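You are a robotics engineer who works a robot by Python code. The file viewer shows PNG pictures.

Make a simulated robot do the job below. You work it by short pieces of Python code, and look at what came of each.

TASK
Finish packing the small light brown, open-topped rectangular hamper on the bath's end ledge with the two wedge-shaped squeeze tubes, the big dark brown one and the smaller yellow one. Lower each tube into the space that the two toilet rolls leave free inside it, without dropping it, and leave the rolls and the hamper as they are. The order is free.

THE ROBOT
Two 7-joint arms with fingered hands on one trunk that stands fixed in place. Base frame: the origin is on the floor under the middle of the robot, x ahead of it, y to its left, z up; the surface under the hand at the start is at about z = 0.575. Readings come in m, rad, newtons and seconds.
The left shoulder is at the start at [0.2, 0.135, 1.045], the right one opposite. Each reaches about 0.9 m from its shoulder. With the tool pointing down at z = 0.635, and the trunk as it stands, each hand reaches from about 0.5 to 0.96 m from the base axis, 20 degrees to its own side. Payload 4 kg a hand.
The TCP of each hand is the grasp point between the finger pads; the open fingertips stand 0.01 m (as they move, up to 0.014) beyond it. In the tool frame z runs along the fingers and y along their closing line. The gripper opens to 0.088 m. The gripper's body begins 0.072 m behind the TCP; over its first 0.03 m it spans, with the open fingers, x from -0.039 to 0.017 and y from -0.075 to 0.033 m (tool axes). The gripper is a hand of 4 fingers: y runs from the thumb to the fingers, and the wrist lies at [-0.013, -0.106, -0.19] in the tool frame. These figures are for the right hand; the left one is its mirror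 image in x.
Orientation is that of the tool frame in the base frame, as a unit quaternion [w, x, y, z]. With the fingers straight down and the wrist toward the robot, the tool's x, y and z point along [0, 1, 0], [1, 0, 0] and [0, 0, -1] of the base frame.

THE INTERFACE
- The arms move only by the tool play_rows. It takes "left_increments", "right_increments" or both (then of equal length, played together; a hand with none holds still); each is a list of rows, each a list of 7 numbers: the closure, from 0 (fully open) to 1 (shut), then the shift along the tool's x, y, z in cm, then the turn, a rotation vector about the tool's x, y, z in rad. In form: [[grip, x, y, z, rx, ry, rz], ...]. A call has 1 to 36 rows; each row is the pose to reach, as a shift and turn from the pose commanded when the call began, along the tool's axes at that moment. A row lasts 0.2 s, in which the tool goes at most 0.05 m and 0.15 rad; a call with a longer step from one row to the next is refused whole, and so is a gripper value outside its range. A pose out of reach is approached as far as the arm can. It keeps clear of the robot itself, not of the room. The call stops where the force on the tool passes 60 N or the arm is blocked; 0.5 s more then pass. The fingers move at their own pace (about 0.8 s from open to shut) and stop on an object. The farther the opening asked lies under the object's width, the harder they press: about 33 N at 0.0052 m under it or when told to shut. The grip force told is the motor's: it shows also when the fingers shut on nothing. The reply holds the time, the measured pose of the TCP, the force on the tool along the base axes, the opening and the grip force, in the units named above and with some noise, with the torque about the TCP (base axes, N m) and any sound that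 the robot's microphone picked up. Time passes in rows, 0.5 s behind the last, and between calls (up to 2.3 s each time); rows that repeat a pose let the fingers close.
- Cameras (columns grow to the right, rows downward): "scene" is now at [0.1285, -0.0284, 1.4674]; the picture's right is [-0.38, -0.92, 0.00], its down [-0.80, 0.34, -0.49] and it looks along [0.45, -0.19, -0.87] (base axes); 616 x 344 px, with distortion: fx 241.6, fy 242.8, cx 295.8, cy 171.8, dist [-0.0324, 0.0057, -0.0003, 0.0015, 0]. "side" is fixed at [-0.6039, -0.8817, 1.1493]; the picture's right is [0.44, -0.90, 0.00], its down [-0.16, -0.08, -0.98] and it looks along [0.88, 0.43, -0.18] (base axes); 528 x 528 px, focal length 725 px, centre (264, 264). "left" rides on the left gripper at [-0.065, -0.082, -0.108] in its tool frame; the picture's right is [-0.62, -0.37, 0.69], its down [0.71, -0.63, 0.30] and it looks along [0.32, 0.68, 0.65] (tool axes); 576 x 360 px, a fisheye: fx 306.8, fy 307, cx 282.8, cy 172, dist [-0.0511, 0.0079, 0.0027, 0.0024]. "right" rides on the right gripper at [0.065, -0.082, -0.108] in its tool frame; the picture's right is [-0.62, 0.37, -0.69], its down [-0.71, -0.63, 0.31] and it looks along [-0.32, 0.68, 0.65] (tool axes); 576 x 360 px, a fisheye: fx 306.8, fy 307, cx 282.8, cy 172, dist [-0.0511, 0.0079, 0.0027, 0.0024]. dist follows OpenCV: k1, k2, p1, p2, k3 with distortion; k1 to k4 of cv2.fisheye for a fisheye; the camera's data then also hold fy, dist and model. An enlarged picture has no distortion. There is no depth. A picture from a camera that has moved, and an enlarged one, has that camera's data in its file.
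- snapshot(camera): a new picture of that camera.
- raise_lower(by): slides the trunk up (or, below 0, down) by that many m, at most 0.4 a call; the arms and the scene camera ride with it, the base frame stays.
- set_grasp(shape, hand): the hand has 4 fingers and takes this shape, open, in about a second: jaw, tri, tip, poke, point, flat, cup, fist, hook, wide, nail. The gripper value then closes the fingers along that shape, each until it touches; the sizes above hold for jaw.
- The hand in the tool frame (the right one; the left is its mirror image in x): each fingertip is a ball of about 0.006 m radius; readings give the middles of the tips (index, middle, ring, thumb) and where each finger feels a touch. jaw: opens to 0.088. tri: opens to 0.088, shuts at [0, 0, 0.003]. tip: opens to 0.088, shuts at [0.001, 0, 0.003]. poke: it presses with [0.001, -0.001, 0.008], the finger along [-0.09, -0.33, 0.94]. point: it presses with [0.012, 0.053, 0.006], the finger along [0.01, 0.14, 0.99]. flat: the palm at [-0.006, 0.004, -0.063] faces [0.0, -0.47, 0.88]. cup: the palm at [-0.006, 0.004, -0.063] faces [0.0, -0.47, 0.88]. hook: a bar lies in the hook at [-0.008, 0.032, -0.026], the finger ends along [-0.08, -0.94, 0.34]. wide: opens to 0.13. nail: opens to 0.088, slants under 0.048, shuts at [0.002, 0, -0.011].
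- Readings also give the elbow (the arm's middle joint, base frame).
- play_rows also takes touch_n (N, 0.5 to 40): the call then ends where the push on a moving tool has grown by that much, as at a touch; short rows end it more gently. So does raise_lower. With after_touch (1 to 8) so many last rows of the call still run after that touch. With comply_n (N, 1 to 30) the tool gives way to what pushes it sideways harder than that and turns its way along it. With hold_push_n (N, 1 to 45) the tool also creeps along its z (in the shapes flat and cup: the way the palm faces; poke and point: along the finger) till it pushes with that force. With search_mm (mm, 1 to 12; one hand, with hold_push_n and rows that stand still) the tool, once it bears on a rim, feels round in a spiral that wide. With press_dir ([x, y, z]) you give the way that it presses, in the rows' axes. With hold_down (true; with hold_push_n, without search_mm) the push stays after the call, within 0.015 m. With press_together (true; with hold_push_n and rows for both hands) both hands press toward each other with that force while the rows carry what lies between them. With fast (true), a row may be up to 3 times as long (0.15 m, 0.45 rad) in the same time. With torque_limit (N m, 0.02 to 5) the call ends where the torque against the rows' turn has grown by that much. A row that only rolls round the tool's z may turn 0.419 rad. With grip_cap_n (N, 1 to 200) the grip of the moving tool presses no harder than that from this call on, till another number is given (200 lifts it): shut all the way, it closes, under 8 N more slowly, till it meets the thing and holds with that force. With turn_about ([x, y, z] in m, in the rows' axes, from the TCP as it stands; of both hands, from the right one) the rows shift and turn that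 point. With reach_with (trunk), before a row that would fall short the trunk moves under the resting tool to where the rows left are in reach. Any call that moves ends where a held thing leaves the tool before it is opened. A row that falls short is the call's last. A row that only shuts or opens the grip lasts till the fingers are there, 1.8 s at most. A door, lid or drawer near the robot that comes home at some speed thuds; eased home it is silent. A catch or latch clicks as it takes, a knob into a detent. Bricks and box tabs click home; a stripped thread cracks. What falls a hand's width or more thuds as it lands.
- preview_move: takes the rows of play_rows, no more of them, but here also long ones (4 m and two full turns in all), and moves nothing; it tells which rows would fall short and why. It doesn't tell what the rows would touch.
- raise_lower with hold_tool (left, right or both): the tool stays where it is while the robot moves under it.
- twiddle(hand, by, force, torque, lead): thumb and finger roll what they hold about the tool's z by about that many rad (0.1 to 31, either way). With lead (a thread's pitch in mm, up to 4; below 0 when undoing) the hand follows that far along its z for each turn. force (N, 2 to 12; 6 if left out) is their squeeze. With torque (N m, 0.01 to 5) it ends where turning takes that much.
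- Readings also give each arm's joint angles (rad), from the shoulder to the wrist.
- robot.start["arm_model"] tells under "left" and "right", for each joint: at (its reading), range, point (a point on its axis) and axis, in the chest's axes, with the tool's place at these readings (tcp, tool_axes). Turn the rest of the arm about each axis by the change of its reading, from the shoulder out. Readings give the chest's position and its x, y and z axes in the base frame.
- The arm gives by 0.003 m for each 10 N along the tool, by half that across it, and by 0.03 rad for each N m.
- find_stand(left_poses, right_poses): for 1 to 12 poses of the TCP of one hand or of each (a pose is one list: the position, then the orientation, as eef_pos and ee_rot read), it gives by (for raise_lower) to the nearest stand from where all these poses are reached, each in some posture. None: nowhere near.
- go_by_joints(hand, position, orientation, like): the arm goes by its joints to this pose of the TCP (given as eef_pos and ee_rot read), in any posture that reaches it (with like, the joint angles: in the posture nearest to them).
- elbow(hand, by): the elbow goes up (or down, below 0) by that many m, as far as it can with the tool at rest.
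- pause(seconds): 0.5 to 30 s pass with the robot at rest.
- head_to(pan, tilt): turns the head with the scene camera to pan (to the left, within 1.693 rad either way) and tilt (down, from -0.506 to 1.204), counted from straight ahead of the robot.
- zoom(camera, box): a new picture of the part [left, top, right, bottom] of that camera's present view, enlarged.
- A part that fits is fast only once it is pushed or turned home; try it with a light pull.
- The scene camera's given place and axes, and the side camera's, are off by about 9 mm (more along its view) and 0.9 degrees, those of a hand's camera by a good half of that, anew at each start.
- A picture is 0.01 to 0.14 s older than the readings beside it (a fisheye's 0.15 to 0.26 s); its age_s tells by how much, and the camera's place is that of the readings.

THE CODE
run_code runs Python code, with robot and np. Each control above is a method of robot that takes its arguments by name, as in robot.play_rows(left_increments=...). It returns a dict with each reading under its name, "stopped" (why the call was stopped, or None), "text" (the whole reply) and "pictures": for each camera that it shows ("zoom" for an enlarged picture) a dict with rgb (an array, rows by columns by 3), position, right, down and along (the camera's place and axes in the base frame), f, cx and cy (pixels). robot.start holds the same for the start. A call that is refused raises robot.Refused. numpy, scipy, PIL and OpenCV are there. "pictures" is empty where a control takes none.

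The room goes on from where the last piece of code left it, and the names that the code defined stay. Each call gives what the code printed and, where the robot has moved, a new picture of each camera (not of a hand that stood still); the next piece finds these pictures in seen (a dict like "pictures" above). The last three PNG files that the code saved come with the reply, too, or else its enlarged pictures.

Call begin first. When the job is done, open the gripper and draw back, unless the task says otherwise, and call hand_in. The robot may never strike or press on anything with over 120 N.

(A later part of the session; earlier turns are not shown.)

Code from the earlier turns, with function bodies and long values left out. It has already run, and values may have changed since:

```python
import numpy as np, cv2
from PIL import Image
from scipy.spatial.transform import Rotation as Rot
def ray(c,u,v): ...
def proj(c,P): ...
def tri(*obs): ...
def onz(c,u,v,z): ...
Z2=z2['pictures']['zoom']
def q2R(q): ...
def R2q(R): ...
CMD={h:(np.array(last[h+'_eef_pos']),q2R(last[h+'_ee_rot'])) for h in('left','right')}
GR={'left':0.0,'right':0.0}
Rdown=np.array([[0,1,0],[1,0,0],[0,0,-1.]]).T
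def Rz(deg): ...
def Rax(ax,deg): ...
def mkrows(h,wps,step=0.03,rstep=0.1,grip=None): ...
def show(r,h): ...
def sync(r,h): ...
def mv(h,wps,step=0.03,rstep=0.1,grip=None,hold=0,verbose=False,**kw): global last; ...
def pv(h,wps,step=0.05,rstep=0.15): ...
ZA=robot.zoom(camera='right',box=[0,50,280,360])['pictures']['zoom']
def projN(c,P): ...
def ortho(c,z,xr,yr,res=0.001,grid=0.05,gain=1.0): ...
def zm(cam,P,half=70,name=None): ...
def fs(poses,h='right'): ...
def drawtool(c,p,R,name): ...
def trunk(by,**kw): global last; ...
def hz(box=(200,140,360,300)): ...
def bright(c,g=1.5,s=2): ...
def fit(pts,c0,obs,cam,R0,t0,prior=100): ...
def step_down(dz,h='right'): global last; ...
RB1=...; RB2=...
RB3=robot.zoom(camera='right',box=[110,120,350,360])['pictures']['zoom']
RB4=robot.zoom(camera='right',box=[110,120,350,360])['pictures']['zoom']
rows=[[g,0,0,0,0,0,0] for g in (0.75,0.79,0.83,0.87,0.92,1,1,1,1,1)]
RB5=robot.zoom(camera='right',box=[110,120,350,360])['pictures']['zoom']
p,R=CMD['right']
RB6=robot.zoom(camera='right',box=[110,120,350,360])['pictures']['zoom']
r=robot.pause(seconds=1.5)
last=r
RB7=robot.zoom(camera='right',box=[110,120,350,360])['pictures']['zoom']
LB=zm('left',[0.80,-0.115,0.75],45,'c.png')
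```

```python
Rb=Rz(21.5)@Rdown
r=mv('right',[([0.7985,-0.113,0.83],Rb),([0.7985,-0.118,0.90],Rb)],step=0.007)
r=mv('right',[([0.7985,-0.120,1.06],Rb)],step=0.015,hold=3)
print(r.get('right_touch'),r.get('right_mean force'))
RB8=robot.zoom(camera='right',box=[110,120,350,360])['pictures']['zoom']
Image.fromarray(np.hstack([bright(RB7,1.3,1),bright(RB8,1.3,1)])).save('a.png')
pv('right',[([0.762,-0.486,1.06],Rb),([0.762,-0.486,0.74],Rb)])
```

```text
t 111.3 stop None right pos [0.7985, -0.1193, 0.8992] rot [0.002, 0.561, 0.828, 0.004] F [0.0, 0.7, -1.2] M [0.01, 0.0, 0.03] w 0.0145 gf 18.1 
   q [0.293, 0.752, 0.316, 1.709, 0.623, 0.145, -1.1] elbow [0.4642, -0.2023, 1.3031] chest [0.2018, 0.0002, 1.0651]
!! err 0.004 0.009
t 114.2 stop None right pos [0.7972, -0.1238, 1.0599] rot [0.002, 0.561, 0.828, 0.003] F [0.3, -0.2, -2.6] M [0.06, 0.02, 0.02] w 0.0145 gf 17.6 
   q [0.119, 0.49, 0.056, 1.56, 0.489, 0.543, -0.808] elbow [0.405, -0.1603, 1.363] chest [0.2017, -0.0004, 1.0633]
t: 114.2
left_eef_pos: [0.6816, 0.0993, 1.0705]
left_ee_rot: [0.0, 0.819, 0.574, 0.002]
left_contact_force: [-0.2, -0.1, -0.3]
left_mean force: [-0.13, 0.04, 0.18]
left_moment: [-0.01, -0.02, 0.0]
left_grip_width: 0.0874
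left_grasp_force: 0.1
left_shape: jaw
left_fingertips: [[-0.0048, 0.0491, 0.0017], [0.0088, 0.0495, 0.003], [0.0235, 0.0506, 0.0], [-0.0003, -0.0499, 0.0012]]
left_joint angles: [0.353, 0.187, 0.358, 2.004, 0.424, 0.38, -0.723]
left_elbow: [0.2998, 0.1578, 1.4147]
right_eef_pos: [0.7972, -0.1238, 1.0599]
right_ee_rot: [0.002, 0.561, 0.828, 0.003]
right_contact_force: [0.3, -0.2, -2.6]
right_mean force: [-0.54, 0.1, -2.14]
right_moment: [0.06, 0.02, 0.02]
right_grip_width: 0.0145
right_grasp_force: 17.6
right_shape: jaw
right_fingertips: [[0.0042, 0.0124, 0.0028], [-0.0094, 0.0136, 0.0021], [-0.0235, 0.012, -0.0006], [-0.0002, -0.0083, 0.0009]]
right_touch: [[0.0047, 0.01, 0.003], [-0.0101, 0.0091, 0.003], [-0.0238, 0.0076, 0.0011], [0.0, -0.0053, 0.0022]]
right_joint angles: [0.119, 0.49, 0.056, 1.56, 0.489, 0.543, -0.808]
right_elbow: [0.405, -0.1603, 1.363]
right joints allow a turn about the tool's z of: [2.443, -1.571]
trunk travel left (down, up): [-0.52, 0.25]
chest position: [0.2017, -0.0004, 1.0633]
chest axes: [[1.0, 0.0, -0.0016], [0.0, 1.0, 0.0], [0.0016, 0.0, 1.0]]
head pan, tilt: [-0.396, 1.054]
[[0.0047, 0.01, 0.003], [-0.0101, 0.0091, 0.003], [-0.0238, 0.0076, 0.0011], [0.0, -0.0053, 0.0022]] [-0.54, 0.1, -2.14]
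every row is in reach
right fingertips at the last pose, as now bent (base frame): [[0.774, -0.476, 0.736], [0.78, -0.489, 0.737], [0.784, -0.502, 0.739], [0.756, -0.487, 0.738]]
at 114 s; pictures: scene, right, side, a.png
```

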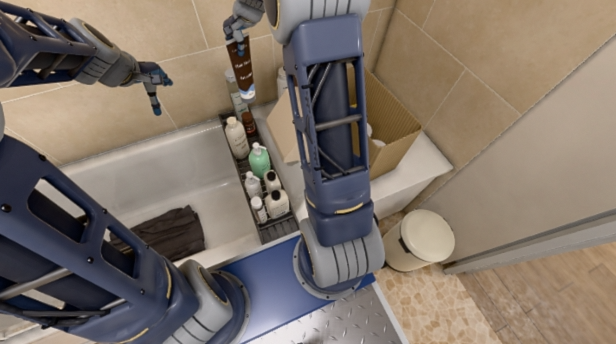

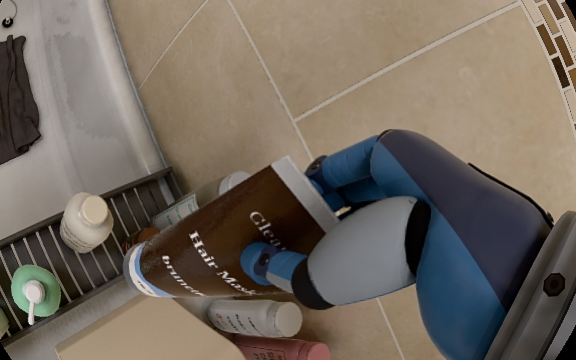

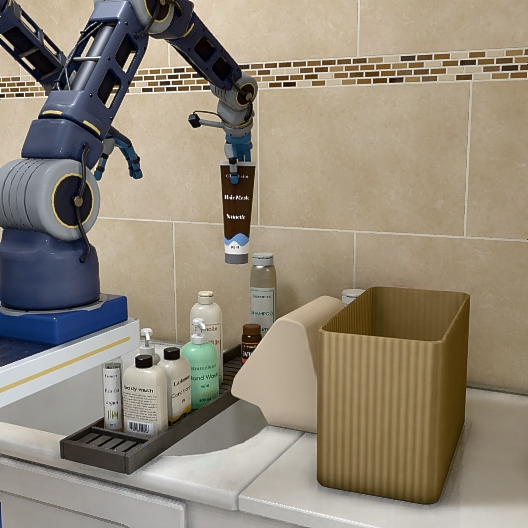

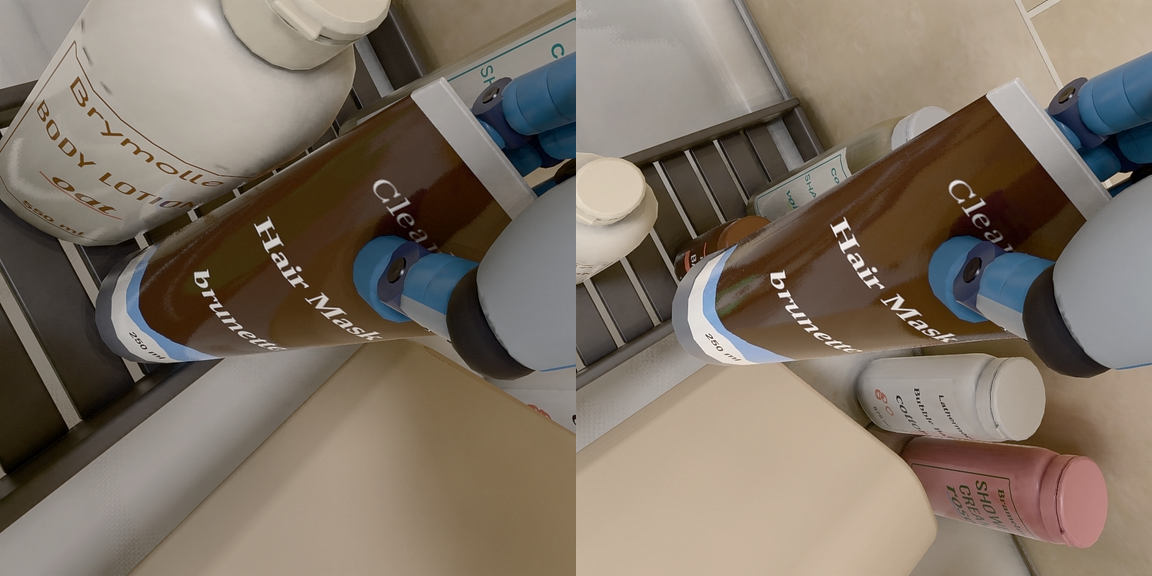

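```python
r=mv('right',[([0.795,-0.135,1.065],Rb),([0.765,-0.47,1.065],Rb),([0.762,-0.486,1.06],Rb)],step=0.014,hold=3)
print(r.get('right_touch'),r.get('right_mean force'))
p=np.array(r['right_eef_pos'])
E0=robot.zoom(camera='right',box=[0,80,280,360])['pictures']['zoom']
Image.fromarray(np.hstack([ortho(E0,0.83,(0.55,0.90),(-0.70,-0.38),res=0.0006,gain=1.3),ortho(E0,0.73,(0.55,0.90),(-0.70,-0.38),res=0.0006,gain=1.3)])).save('a.png')
SY=zm('side',p-[0,0,0.1],80)
im=SY['rgb'].copy()
a=proj(SY,p+[0,0,0.05]);b=proj(SY,p-[0,0,0.22]); cv2.line(im,tuple(int(x) for x in a),tuple(int(x) for x in b),(255,0,0),1)
Image.fromarray(im).save('b.png')
RB9=robot.zoom(camera='right',box=[110,120,350,360])['pictures']['zoom']
Image.fromarray(bright(RB9,1.3,1.5)).save('c.png')
```

```text
t 120.5 stop None right pos [0.763, -0.4847, 1.0598] rot [-0.002, 0.561, 0.828, 0.003] F [0.9, -0.3, -2.6] M [0.02, 0.01, 0.01] w 0.0146 gf 17.5 
   q [0.733, 0.852, 0.058, 0.908, 0.585, 1.124, -1.271] elbow [0.4183, -0.3307, 1.2759] chest [0.2017, -0.0008, 1.0635]
[[0.0047, 0.0088, 0.0027], [-0.0091, 0.0097, 0.0028], [-0.0245, 0.0076, 0.001], [-0.0004, -0.0052, 0.0022]] [0.04, 0.09, -2.02]
at 121 s; pictures: scene, right, side, a.png, b.png, c.png
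```

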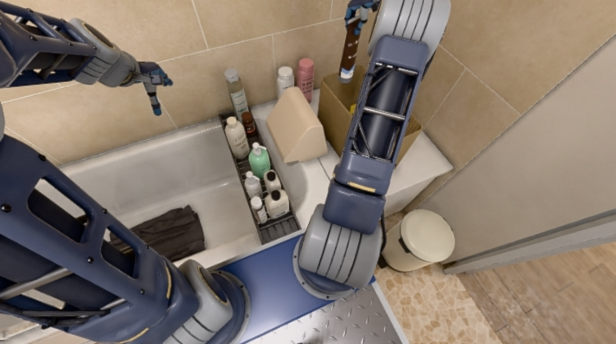

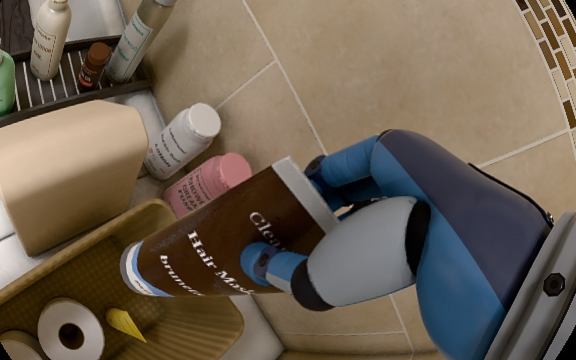

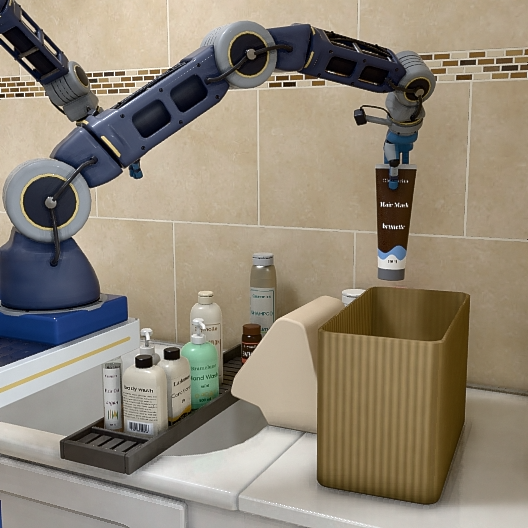

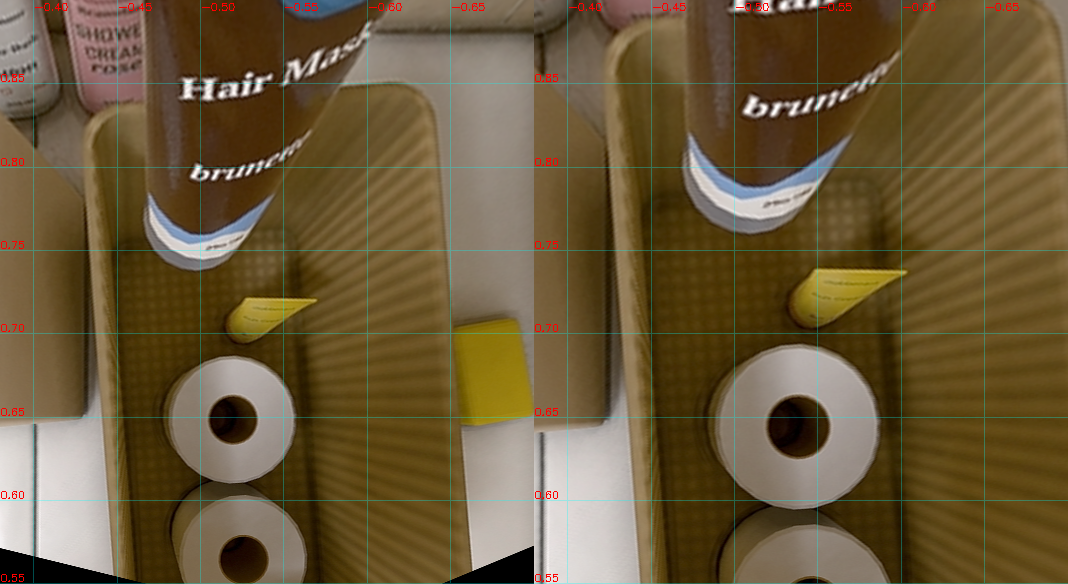

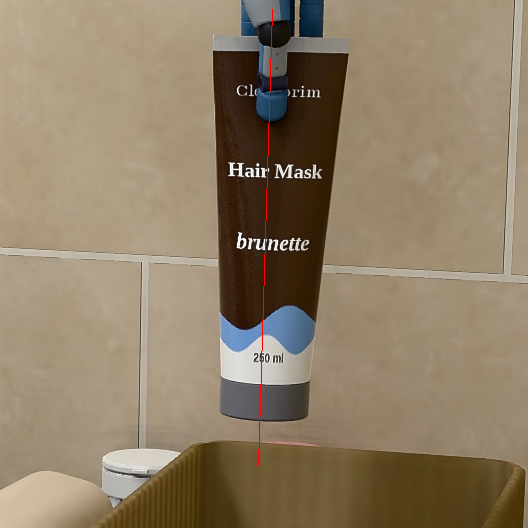

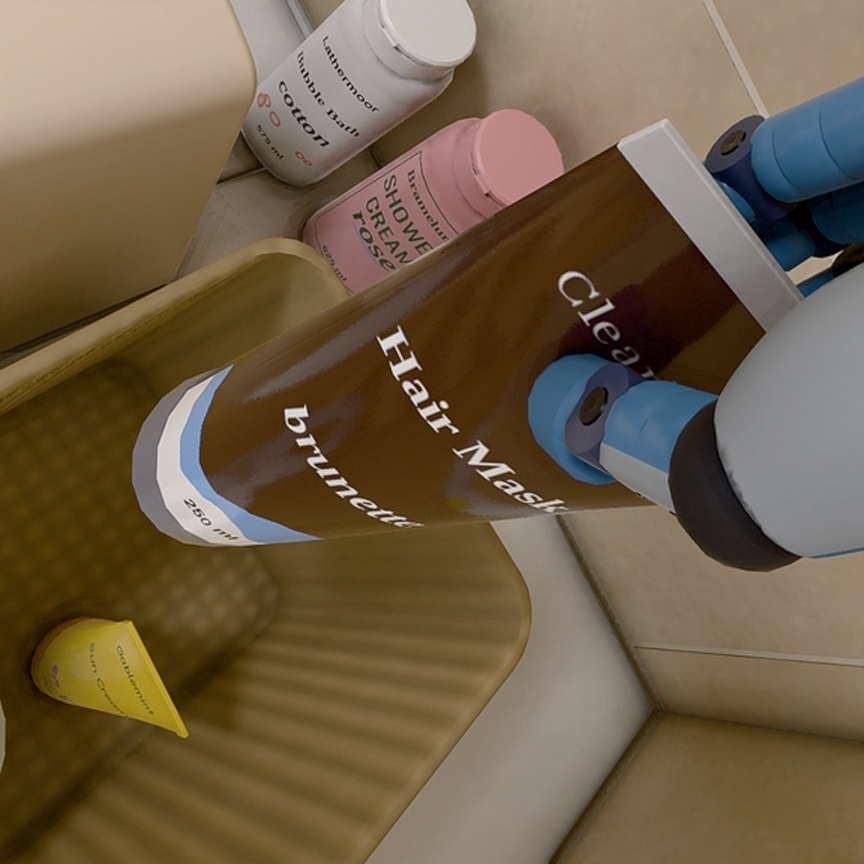

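```python
o3=np.array([(663,106),(582,279),(405,347),(315,414),(217,499)])/1.5
o1=[(268,173),(271,254),(222,298),(194,351),(163,419)]; o2=[(244,130),(237,214),(162,246),(123,291),(79,342)]
T=[tri((RB1,*a),(RB2,*b),(RB3,*c)) for a,b,c in zip(o1,o2,o3)]; print(T)
ptsB=np.array([t[0] for t in T]); cB=np.array([0.7935,-0.1165,0.7667])
s0=fit(ptsB,cB,o3,RB3,np.eye(3),cB); print('before',np.degrees(s0.x[:3]),s0.x[3:],s0.fun.round(1))
o9=np.array([(667,119),(575,290),(392,355),(297,420),(189,505)])/1.5
t9=p+(cB-np.array([0.7961,-0.1077,0.7667]))
s=fit(ptsB,cB,o9,RB9,np.eye(3),t9); print('now',np.degrees(s.x[:3]),s.x[3:],s.fun.round(1))
print('base offset',Rot.from_rotvec(s.x[:3]-s0.x[:3]).apply([0,0,-0.185]))
```

```text
[(array([ 0.7778, -0.0806,  0.8069]), [0.0019, 0.0006, 0.0014]), (array([ 0.7796, -0.0987,  0.7757]), [0.0015, 0.0006, 0.001]), (array([ 0.7747, -0.0989,  0.7278]), [0.0006, 0.0004, 0.0004]), (array([ 0.7707, -0.1073,  0.6854]), [0.0012, 0.0003, 0.0015]), (array([ 0.7654, -0.1217,  0.6175]), [0.001, 0.0003, 0.0012])]
before [-0.17958947 -0.72848357 -0.04816836] [-0.00114069  0.0008242   0.00279103] [ 0.4  0.3 -0.5  0.1  0.1 -2.  -0.6  1.8  0.6 -0.3 -0.1  0.1  0.3 -0. ]
now [ 1.07042881  0.48003188 -2.38567169] [-0.00137028  0.00083807  0.00259925] [ 0.   0.3  0.1  0.4  0.4 -2.6 -1.3  1.9  0.8 -0.1 -0.1  0.1  0.3 -0.4]
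base offset [-0.00381813  0.00411397 -0.18491484]
at 121 s; pictures: none, as the robot has not moved
```

```python
sync(last,'right')
Rb2=Rot.from_rotvec(np.radians([-1.1,-1.1,0])).as_matrix()@CMD['right'][1]
r=mv('right',[([0.763,-0.485,1.04],Rb2),([0.763,-0.485,0.92],Rb2)],step=0.01,hold=2)
print(r.get('right_mean force'))
E1=robot.snapshot(camera='right')['pictures']['right']
pe=np.array(r['right_eef_pos'])
r=mv('right',[([0.763,-0.485,0.79],Rb2)],step=0.006,hold=3,touch_n=2.5)
print(r.get('right_touch'),r.get('right_mean force'))
E2=robot.snapshot(camera='right')['pictures']['right']
Image.fromarray(bright(E1)).save('a.png');Image.fromarray(bright(E2)).save('b.png')
SY=zm('side',[0.72,-0.48,0.86],70,'c.png')
```

```text
t 123.9 stop None right pos [0.764, -0.4844, 0.9184] rot [0.012, 0.561, 0.828, -0.002] F [0.8, -0.4, -3.2] M [0.01, 0.03, 0.0] w 0.0147 gf 18.0 
   q [0.764, 0.97, 0.113, 1.14, 0.679, 0.812, -1.525] elbow [0.4311, -0.3493, 1.2396] chest [0.2015, 0.0004, 1.0643]
[0.03, 0.4, -2.76]
t 129.9 stop None right pos [0.764, -0.4864, 0.791] rot [0.012, 0.561, 0.828, -0.002] F [0.4, -0.4, -1.7] M [0.01, 0.03, -0.03] w 0.0144 gf 17.5 
   q [0.803, 1.203, 0.19, 1.101, 0.703, 0.653, -1.677] elbow [0.4463, -0.3824, 1.1604] chest [0.2015, 0.0004, 1.0643]
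[[0.0035, 0.0093, 0.0035], [-0.0082, 0.0098, 0.0024], [-0.0241, 0.0083, 0.0018], [-0.0007, -0.0054, 0.0023]] [-0.07, -0.07, -2.3]
at 130 s; pictures: scene, right, side, a.png, b.png, c.png
```

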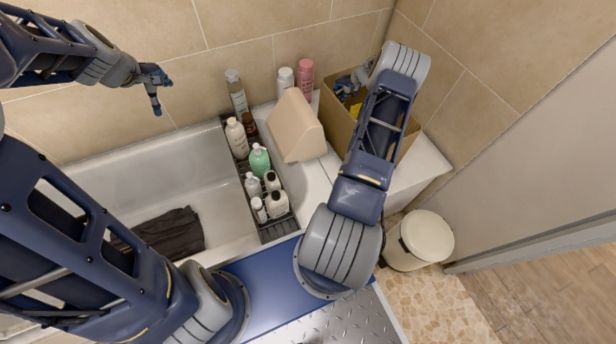

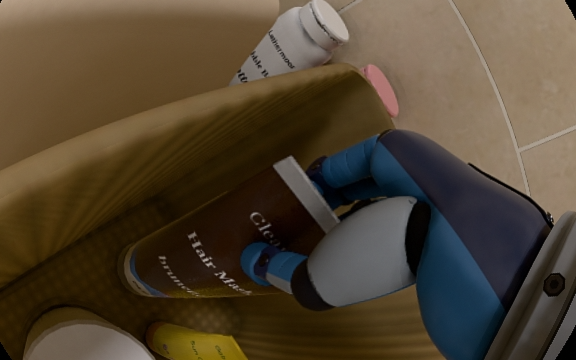

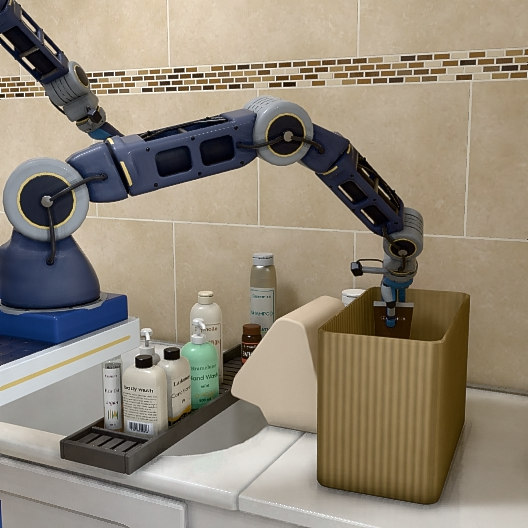

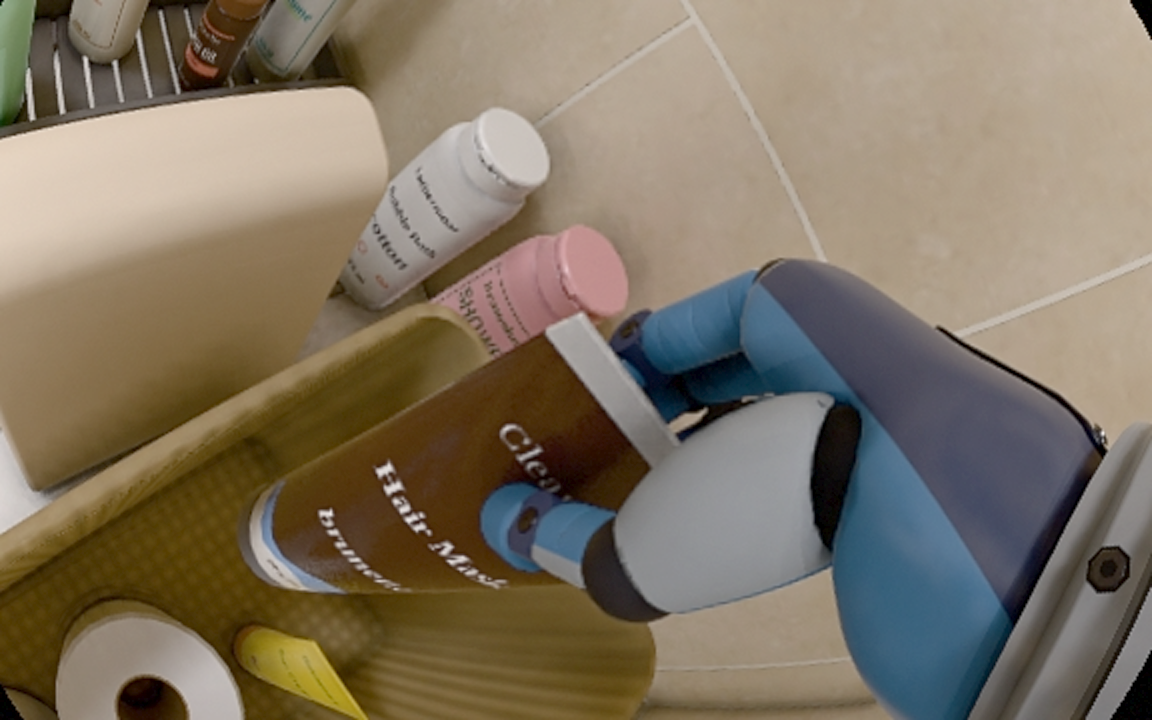

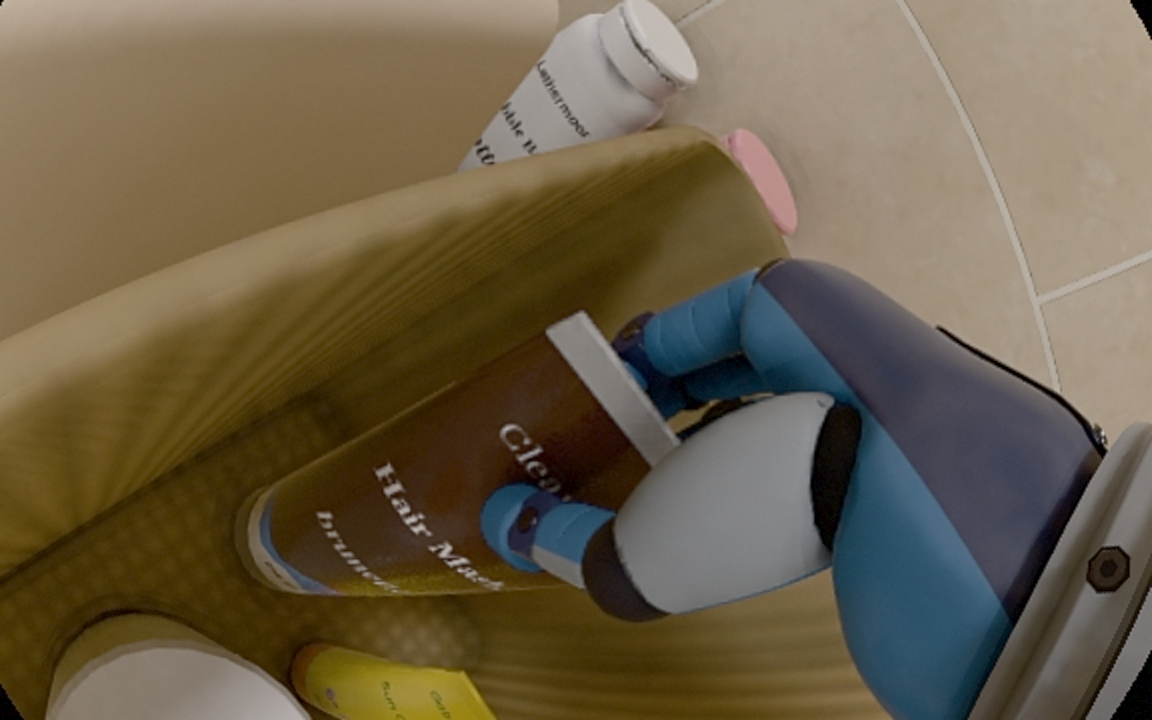

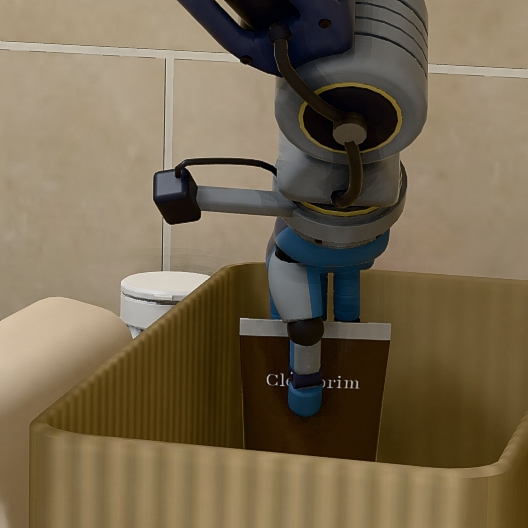

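```python
r=mv('right',[([0.763,-0.485,0.742],Rb2)],step=0.0015,touch_n=2.5)
r=robot.pause(seconds=0.8); last=r; sync(r,'right'); print(r['right_eef_pos'],r.get('right_mean force'))
for i in range(5):
    if last['right_mean force'][2]>-0.3: break
    r=step_down(0.0007)
E3=robot.zoom(camera='right',box=[110,120,350,360])['pictures']['zoom']
Image.fromarray(bright(E3,1.6,1.5)).save('a.png')
SY=zm('side',[0.72,-0.48,0.86],70,'c.png')
```

```text
!! err 0.0238 0.005
t 134.1 stop stopped in row 18 (right hand): the force on the tool changed by as much as was asked; the commanded pose now lies on the row's line, as far along as the tool got right pos [0.7624, -0.4864, 0.7658] rot [0.012, 0.561, 0.828, -0.002] F [-0.1, 0.0, -2.2] M [0.0, 0.02, 0.01] w 0.0144 gf 17.8 
   q [0.808, 1.251, 0.202, 1.077, 0.703, 0.634, -1.698] elbow [0.4504, -0.384, 1.1443] chest [0.2015, 0.0004, 1.0642]
t: 134.1
left_eef_pos: [0.6816, 0.0989, 1.0705]
left_ee_rot: [0.0, 0.819, 0.574, 0.002]
left_contact_force: [-0.2, 0.4, -0.3]
left_moment: [-0.03, 0.01, -0.02]
left_grip_width: 0.0874
left_grasp_force: 0.0
left_shape: jaw
left_fingertips: [[-0.0048, 0.0491, 0.0017], [0.0088, 0.0495, 0.003], [0.0235, 0.0506, 0.0], [-0.0003, -0.0499, 0.0012]]
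left_joint angles: [0.354, 0.188, 0.36, 2.007, 0.428, 0.375, -0.726]
left_elbow: [0.299, 0.1557, 1.4158]
right_eef_pos: [0.7624, -0.4864, 0.7658]
right_ee_rot: [0.012, 0.561, 0.828, -0.002]
right_contact_force: [-0.1, 0.0, -2.2]
right_moment: [0.0, 0.02, 0.01]
right_grip_width: 0.0144
right_grasp_force: 17.8
right_shape: jaw
right_fingertips: [[0.0045, 0.0124, 0.0027], [-0.0084, 0.0129, 0.0035], [-0.0223, 0.0124, 0.0004], [-0.0004, -0.0089, 0.0008]]
right_touch: [[0.004, 0.0094, 0.003], [-0.0084, 0.0094, 0.0025], [-0.0225, 0.0077, 0.001], [-0.0002, -0.0044, 0.0021]]
right_joint angles: [0.808, 1.251, 0.202, 1.077, 0.703, 0.634, -1.698]
right_elbow: [0.4504, -0.384, 1.1443]
right joints allow a turn about the tool's z of: [2.618, -0.524]
trunk travel left (down, up): [-0.522, 0.248]
chest position: [0.2015, 0.0004, 1.0642]
chest axes: [[1.0, 0.0, -0.0016], [0.0, 1.0, 0.0004], [0.0016, -0.0004, 1.0]]
head pan, tilt: [-0.396, 1.054]
stopped in row 18 (right hand): the force on the tool changed by as much as was asked; the commanded pose now lies on the row's line, as far along as the tool got
[0.7626, -0.4873, 0.7666] [-0.06, -0.08, -1.58]
[0.7628, -0.4871, 0.7663] [-0.28, -0.14, -0.26] 0.0144 None
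at 136 s; pictures: scene, right, side, a.png, c.png
```

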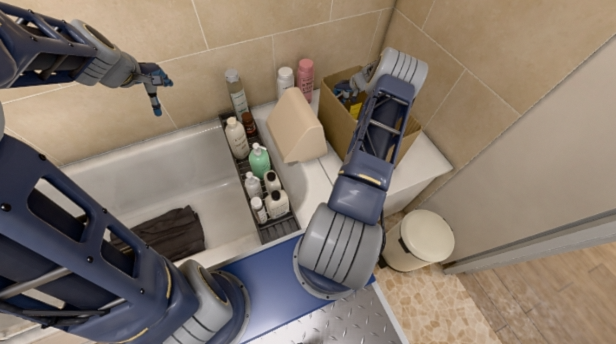

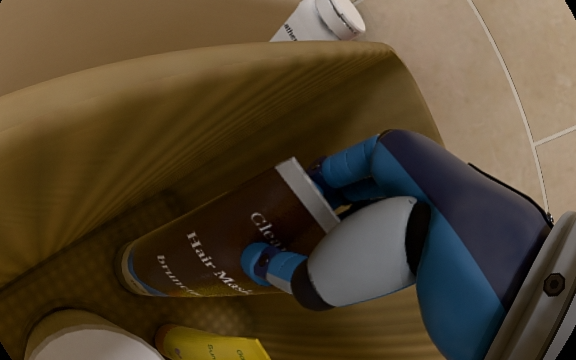

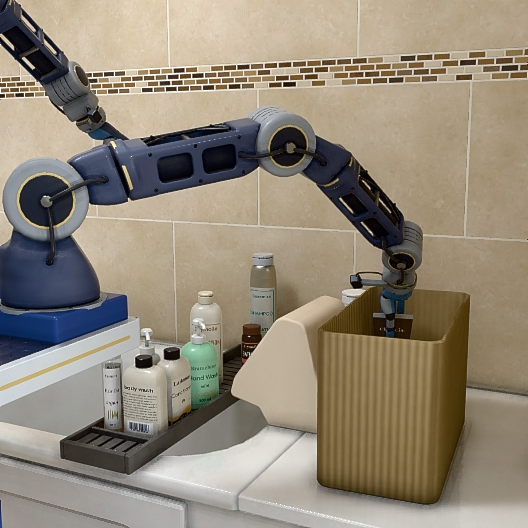

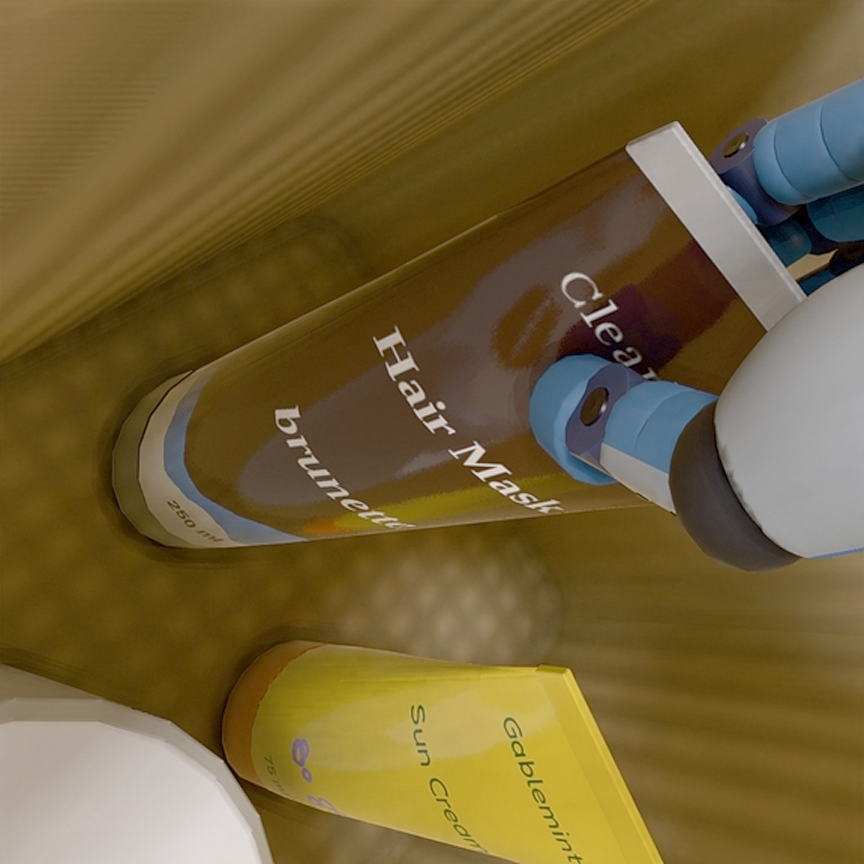

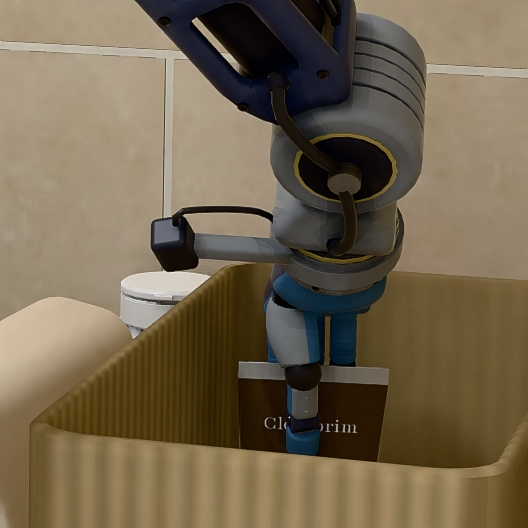

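```python
oE=np.array([(677,122),(578,292),(389,357),(288,421),(173,507)])/1.5
p=np.array(last['right_eef_pos'])
s=fit(ptsB,cB,oE,E3,np.eye(3),p+(cB-np.array([0.7961,-0.1077,0.7667]))); tilt=np.degrees(s.x[:3]-s0.x[:3]); print('tilt',tilt,s.x[3:],s.fun.round(1))
if np.hypot(*tilt[:2])<4:
    r=step_down(0.0004)
    rows=[[g,0,0,0,0,0,0] for g in (0.9,0.86,0.83,0.80,0.77,0.74,0.70,0.65,0.6,0.55,0.5,0.5,0.5,0.5)]
    r=robot.play_rows(right_increments=rows); last=r; GR['right']=0.5; show(r,'right'); print(r.get('right_touch'),r.get('right_mean force'))
    E4=robot.zoom(camera='right',box=[110,120,350,360])['pictures']['zoom']
    Image.fromarray(bright(E4,1.6,1.5)).save('a.png')
    SY=zm('side',[0.72,-0.48,0.86],70,'c.png')
```

```text
tilt [ 0.88989045  1.34696123 -2.84899878] [-0.00283867  0.00187211  0.0013476 ] [ 0.1  0.5  0.1  0.5  0.2 -3.2 -1.3  2.1  0.9  0.  -0.3  0.2  0.1 -0.5]
[0.7639, -0.4863, 0.7672] [-0.26, -0.18, 0.93] 0.0134 None
t 141.5 stop None right pos [0.7632, -0.4864, 0.7656] rot [0.012, 0.561, 0.828, -0.002] F [0.3, 0.1, 0.2] M [-0.03, 0.0, -0.01] w 0.043 gf 0.1 
   q [0.808, 1.255, 0.202, 1.077, 0.703, 0.632, -1.7] elbow [0.45, -0.3859, 1.1441] chest [0.2015, 0.0004, 1.0643]
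None [-0.16, 0.08, 0.4]
at 142 s; pictures: scene, right, side, a.png, c.png
```

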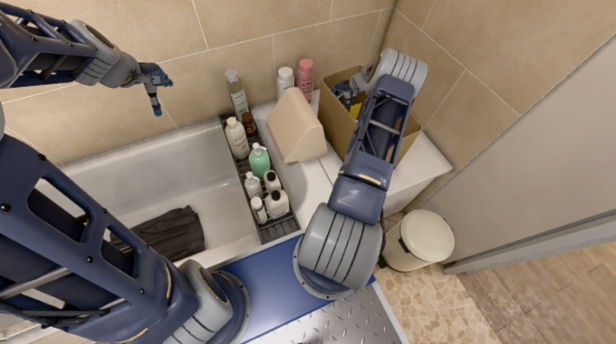

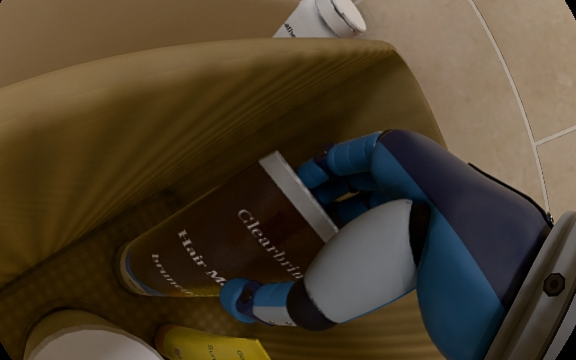

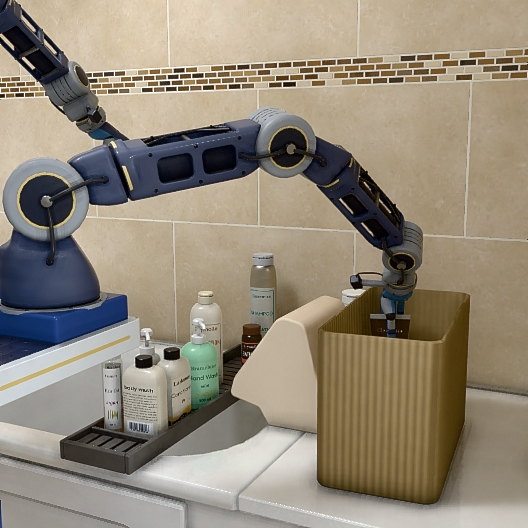

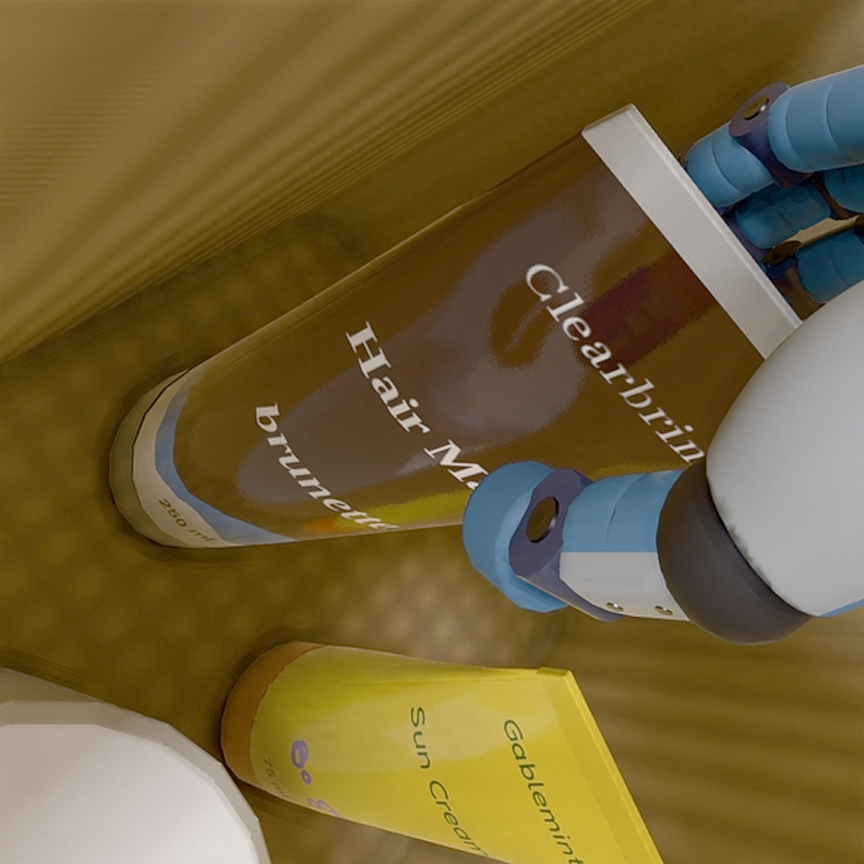

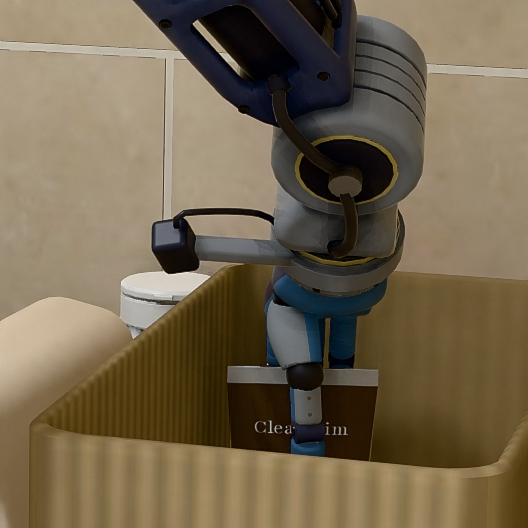

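```python
r=robot.pause(seconds=1.5); last=r; sync(r,'right'); print(r.get('right_touch'))
p,R=CMD['right']
r=mv('right',[([p[0]-0.001,p[1],0.83],R)],step=0.006)
r=mv('right',[([p[0]-0.001,p[1],0.95],R)],step=0.015)
r=mv('right',[([0.62,-0.58,1.06],Rdown)],step=0.025,grip=0.0,hold=2)
r=robot.pause(seconds=3); last=r
G1=robot.zoom(camera='right',box=[0,50,280,360])['pictures']['zoom']
Image.fromarray(np.hstack([ortho(c,z,(0.38,0.92),(-0.72,-0.38),gain=1.4) for z in (0.83,0.68) for c in (ZA,G1)])).save('a.png')
G2=zm('right',[0.74,-0.53,0.70],80); Image.fromarray(bright(G2,1.4,1.3)).save('b.png')
GS=robot.zoom(camera='side',box=[50,240,300,490])['pictures']['zoom']
Image.fromarray(np.hstack([Z2['rgb'],GS['rgb']])).save('c.png')
```

```text
None
t 145.7 stop None right pos [0.7621, -0.4855, 0.8297] rot [0.012, 0.561, 0.828, -0.002] F [0.4, 0.1, 0.5] M [0.02, 0.01, 0.01] w 0.043 gf 0.1 
   q [0.803, 1.121, 0.187, 1.14, 0.681, 0.682, -1.63] elbow [0.4431, -0.3751, 1.1928] chest [0.2014, 0.0004, 1.0643]
t 147.7 stop None right pos [0.7618, -0.4854, 0.9501] rot [0.012, 0.561, 0.828, -0.002] F [-0.1, 0.3, 1.3] M [-0.03, 0.01, 0.01] w 0.043 gf 0.0 
   q [0.78, 0.927, 0.14, 1.127, 0.623, 0.848, -1.466] elbow [0.4211, -0.3496, 1.2545] chest [0.2014, 0.0004, 1.0643]
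t 150.0 stop None right pos [0.6187, -0.5806, 1.0604] rot [0.002, 0.707, 0.707, 0.001] F [0.4, -0.4, 1.1] M [0.01, 0.01, 0.01] w 0.0871 gf 0.2 
   q [0.977, 0.63, 0.002, 1.326, 0.689, 0.909, -1.333] elbow [0.3356, -0.3354, 1.3335] chest [0.2013, 0.0004, 1.0643]
at 153 s; pictures: scene, right, side, a.png, b.png, c.png
```

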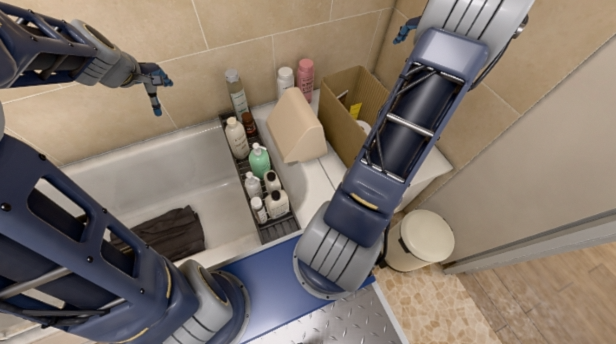

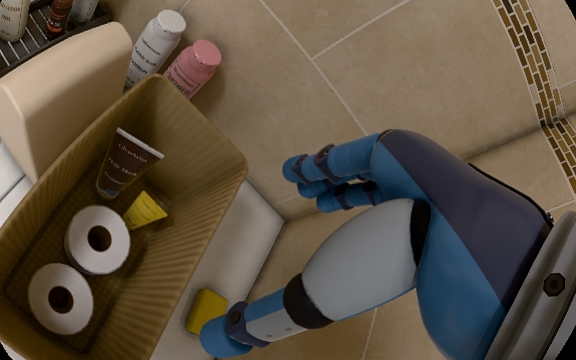

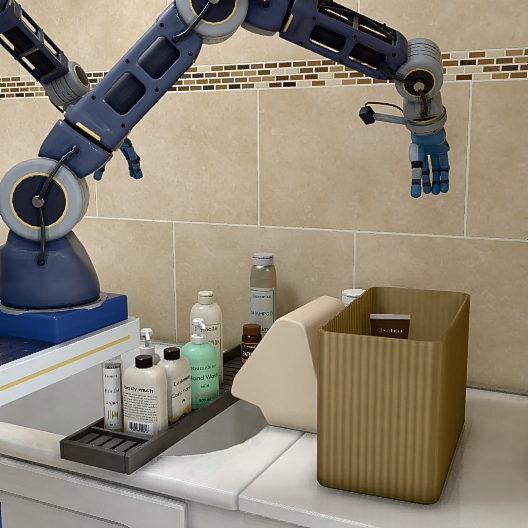

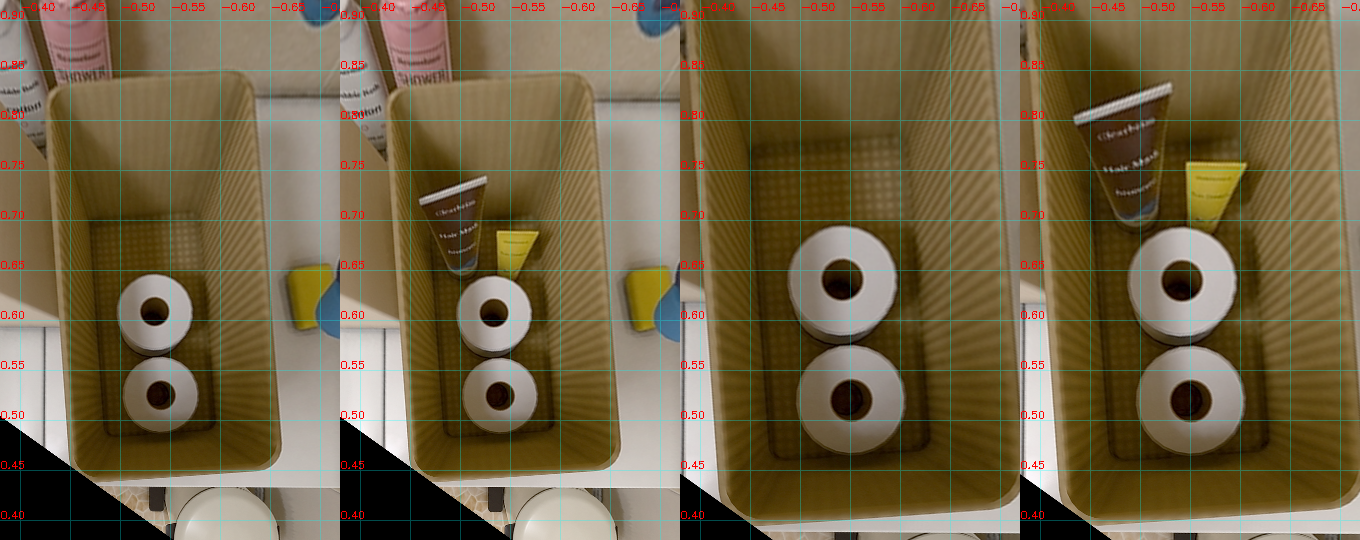

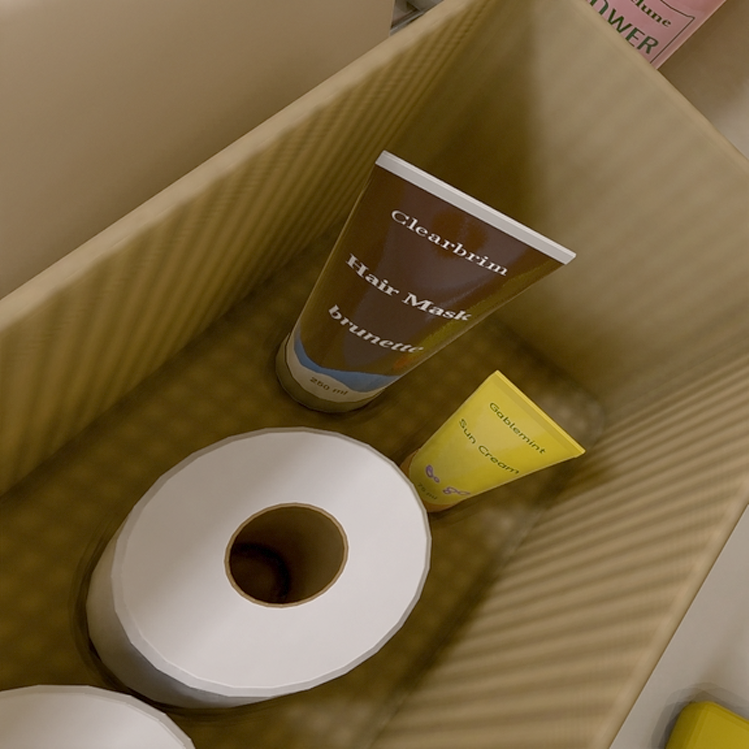

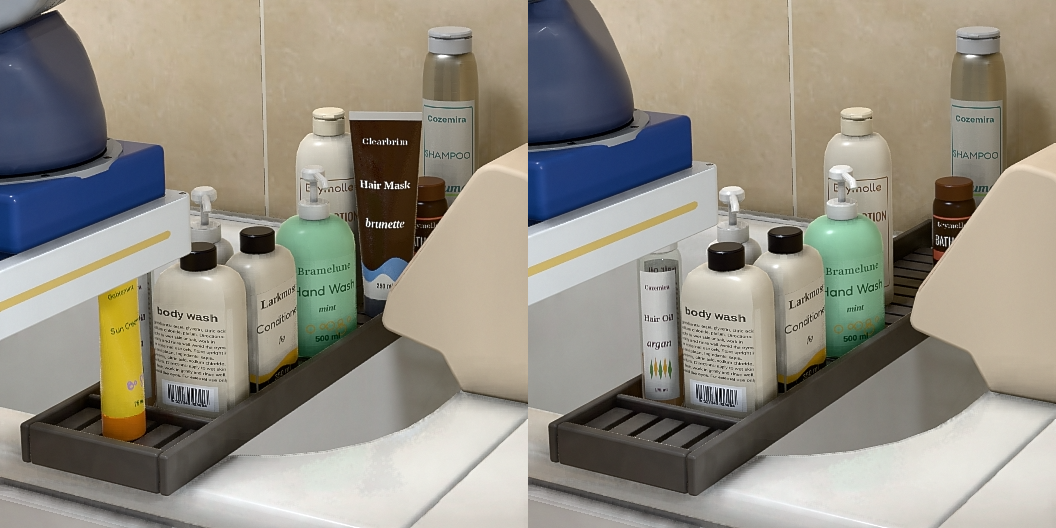

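Request:
hand_in()

```text
Handed in.
```

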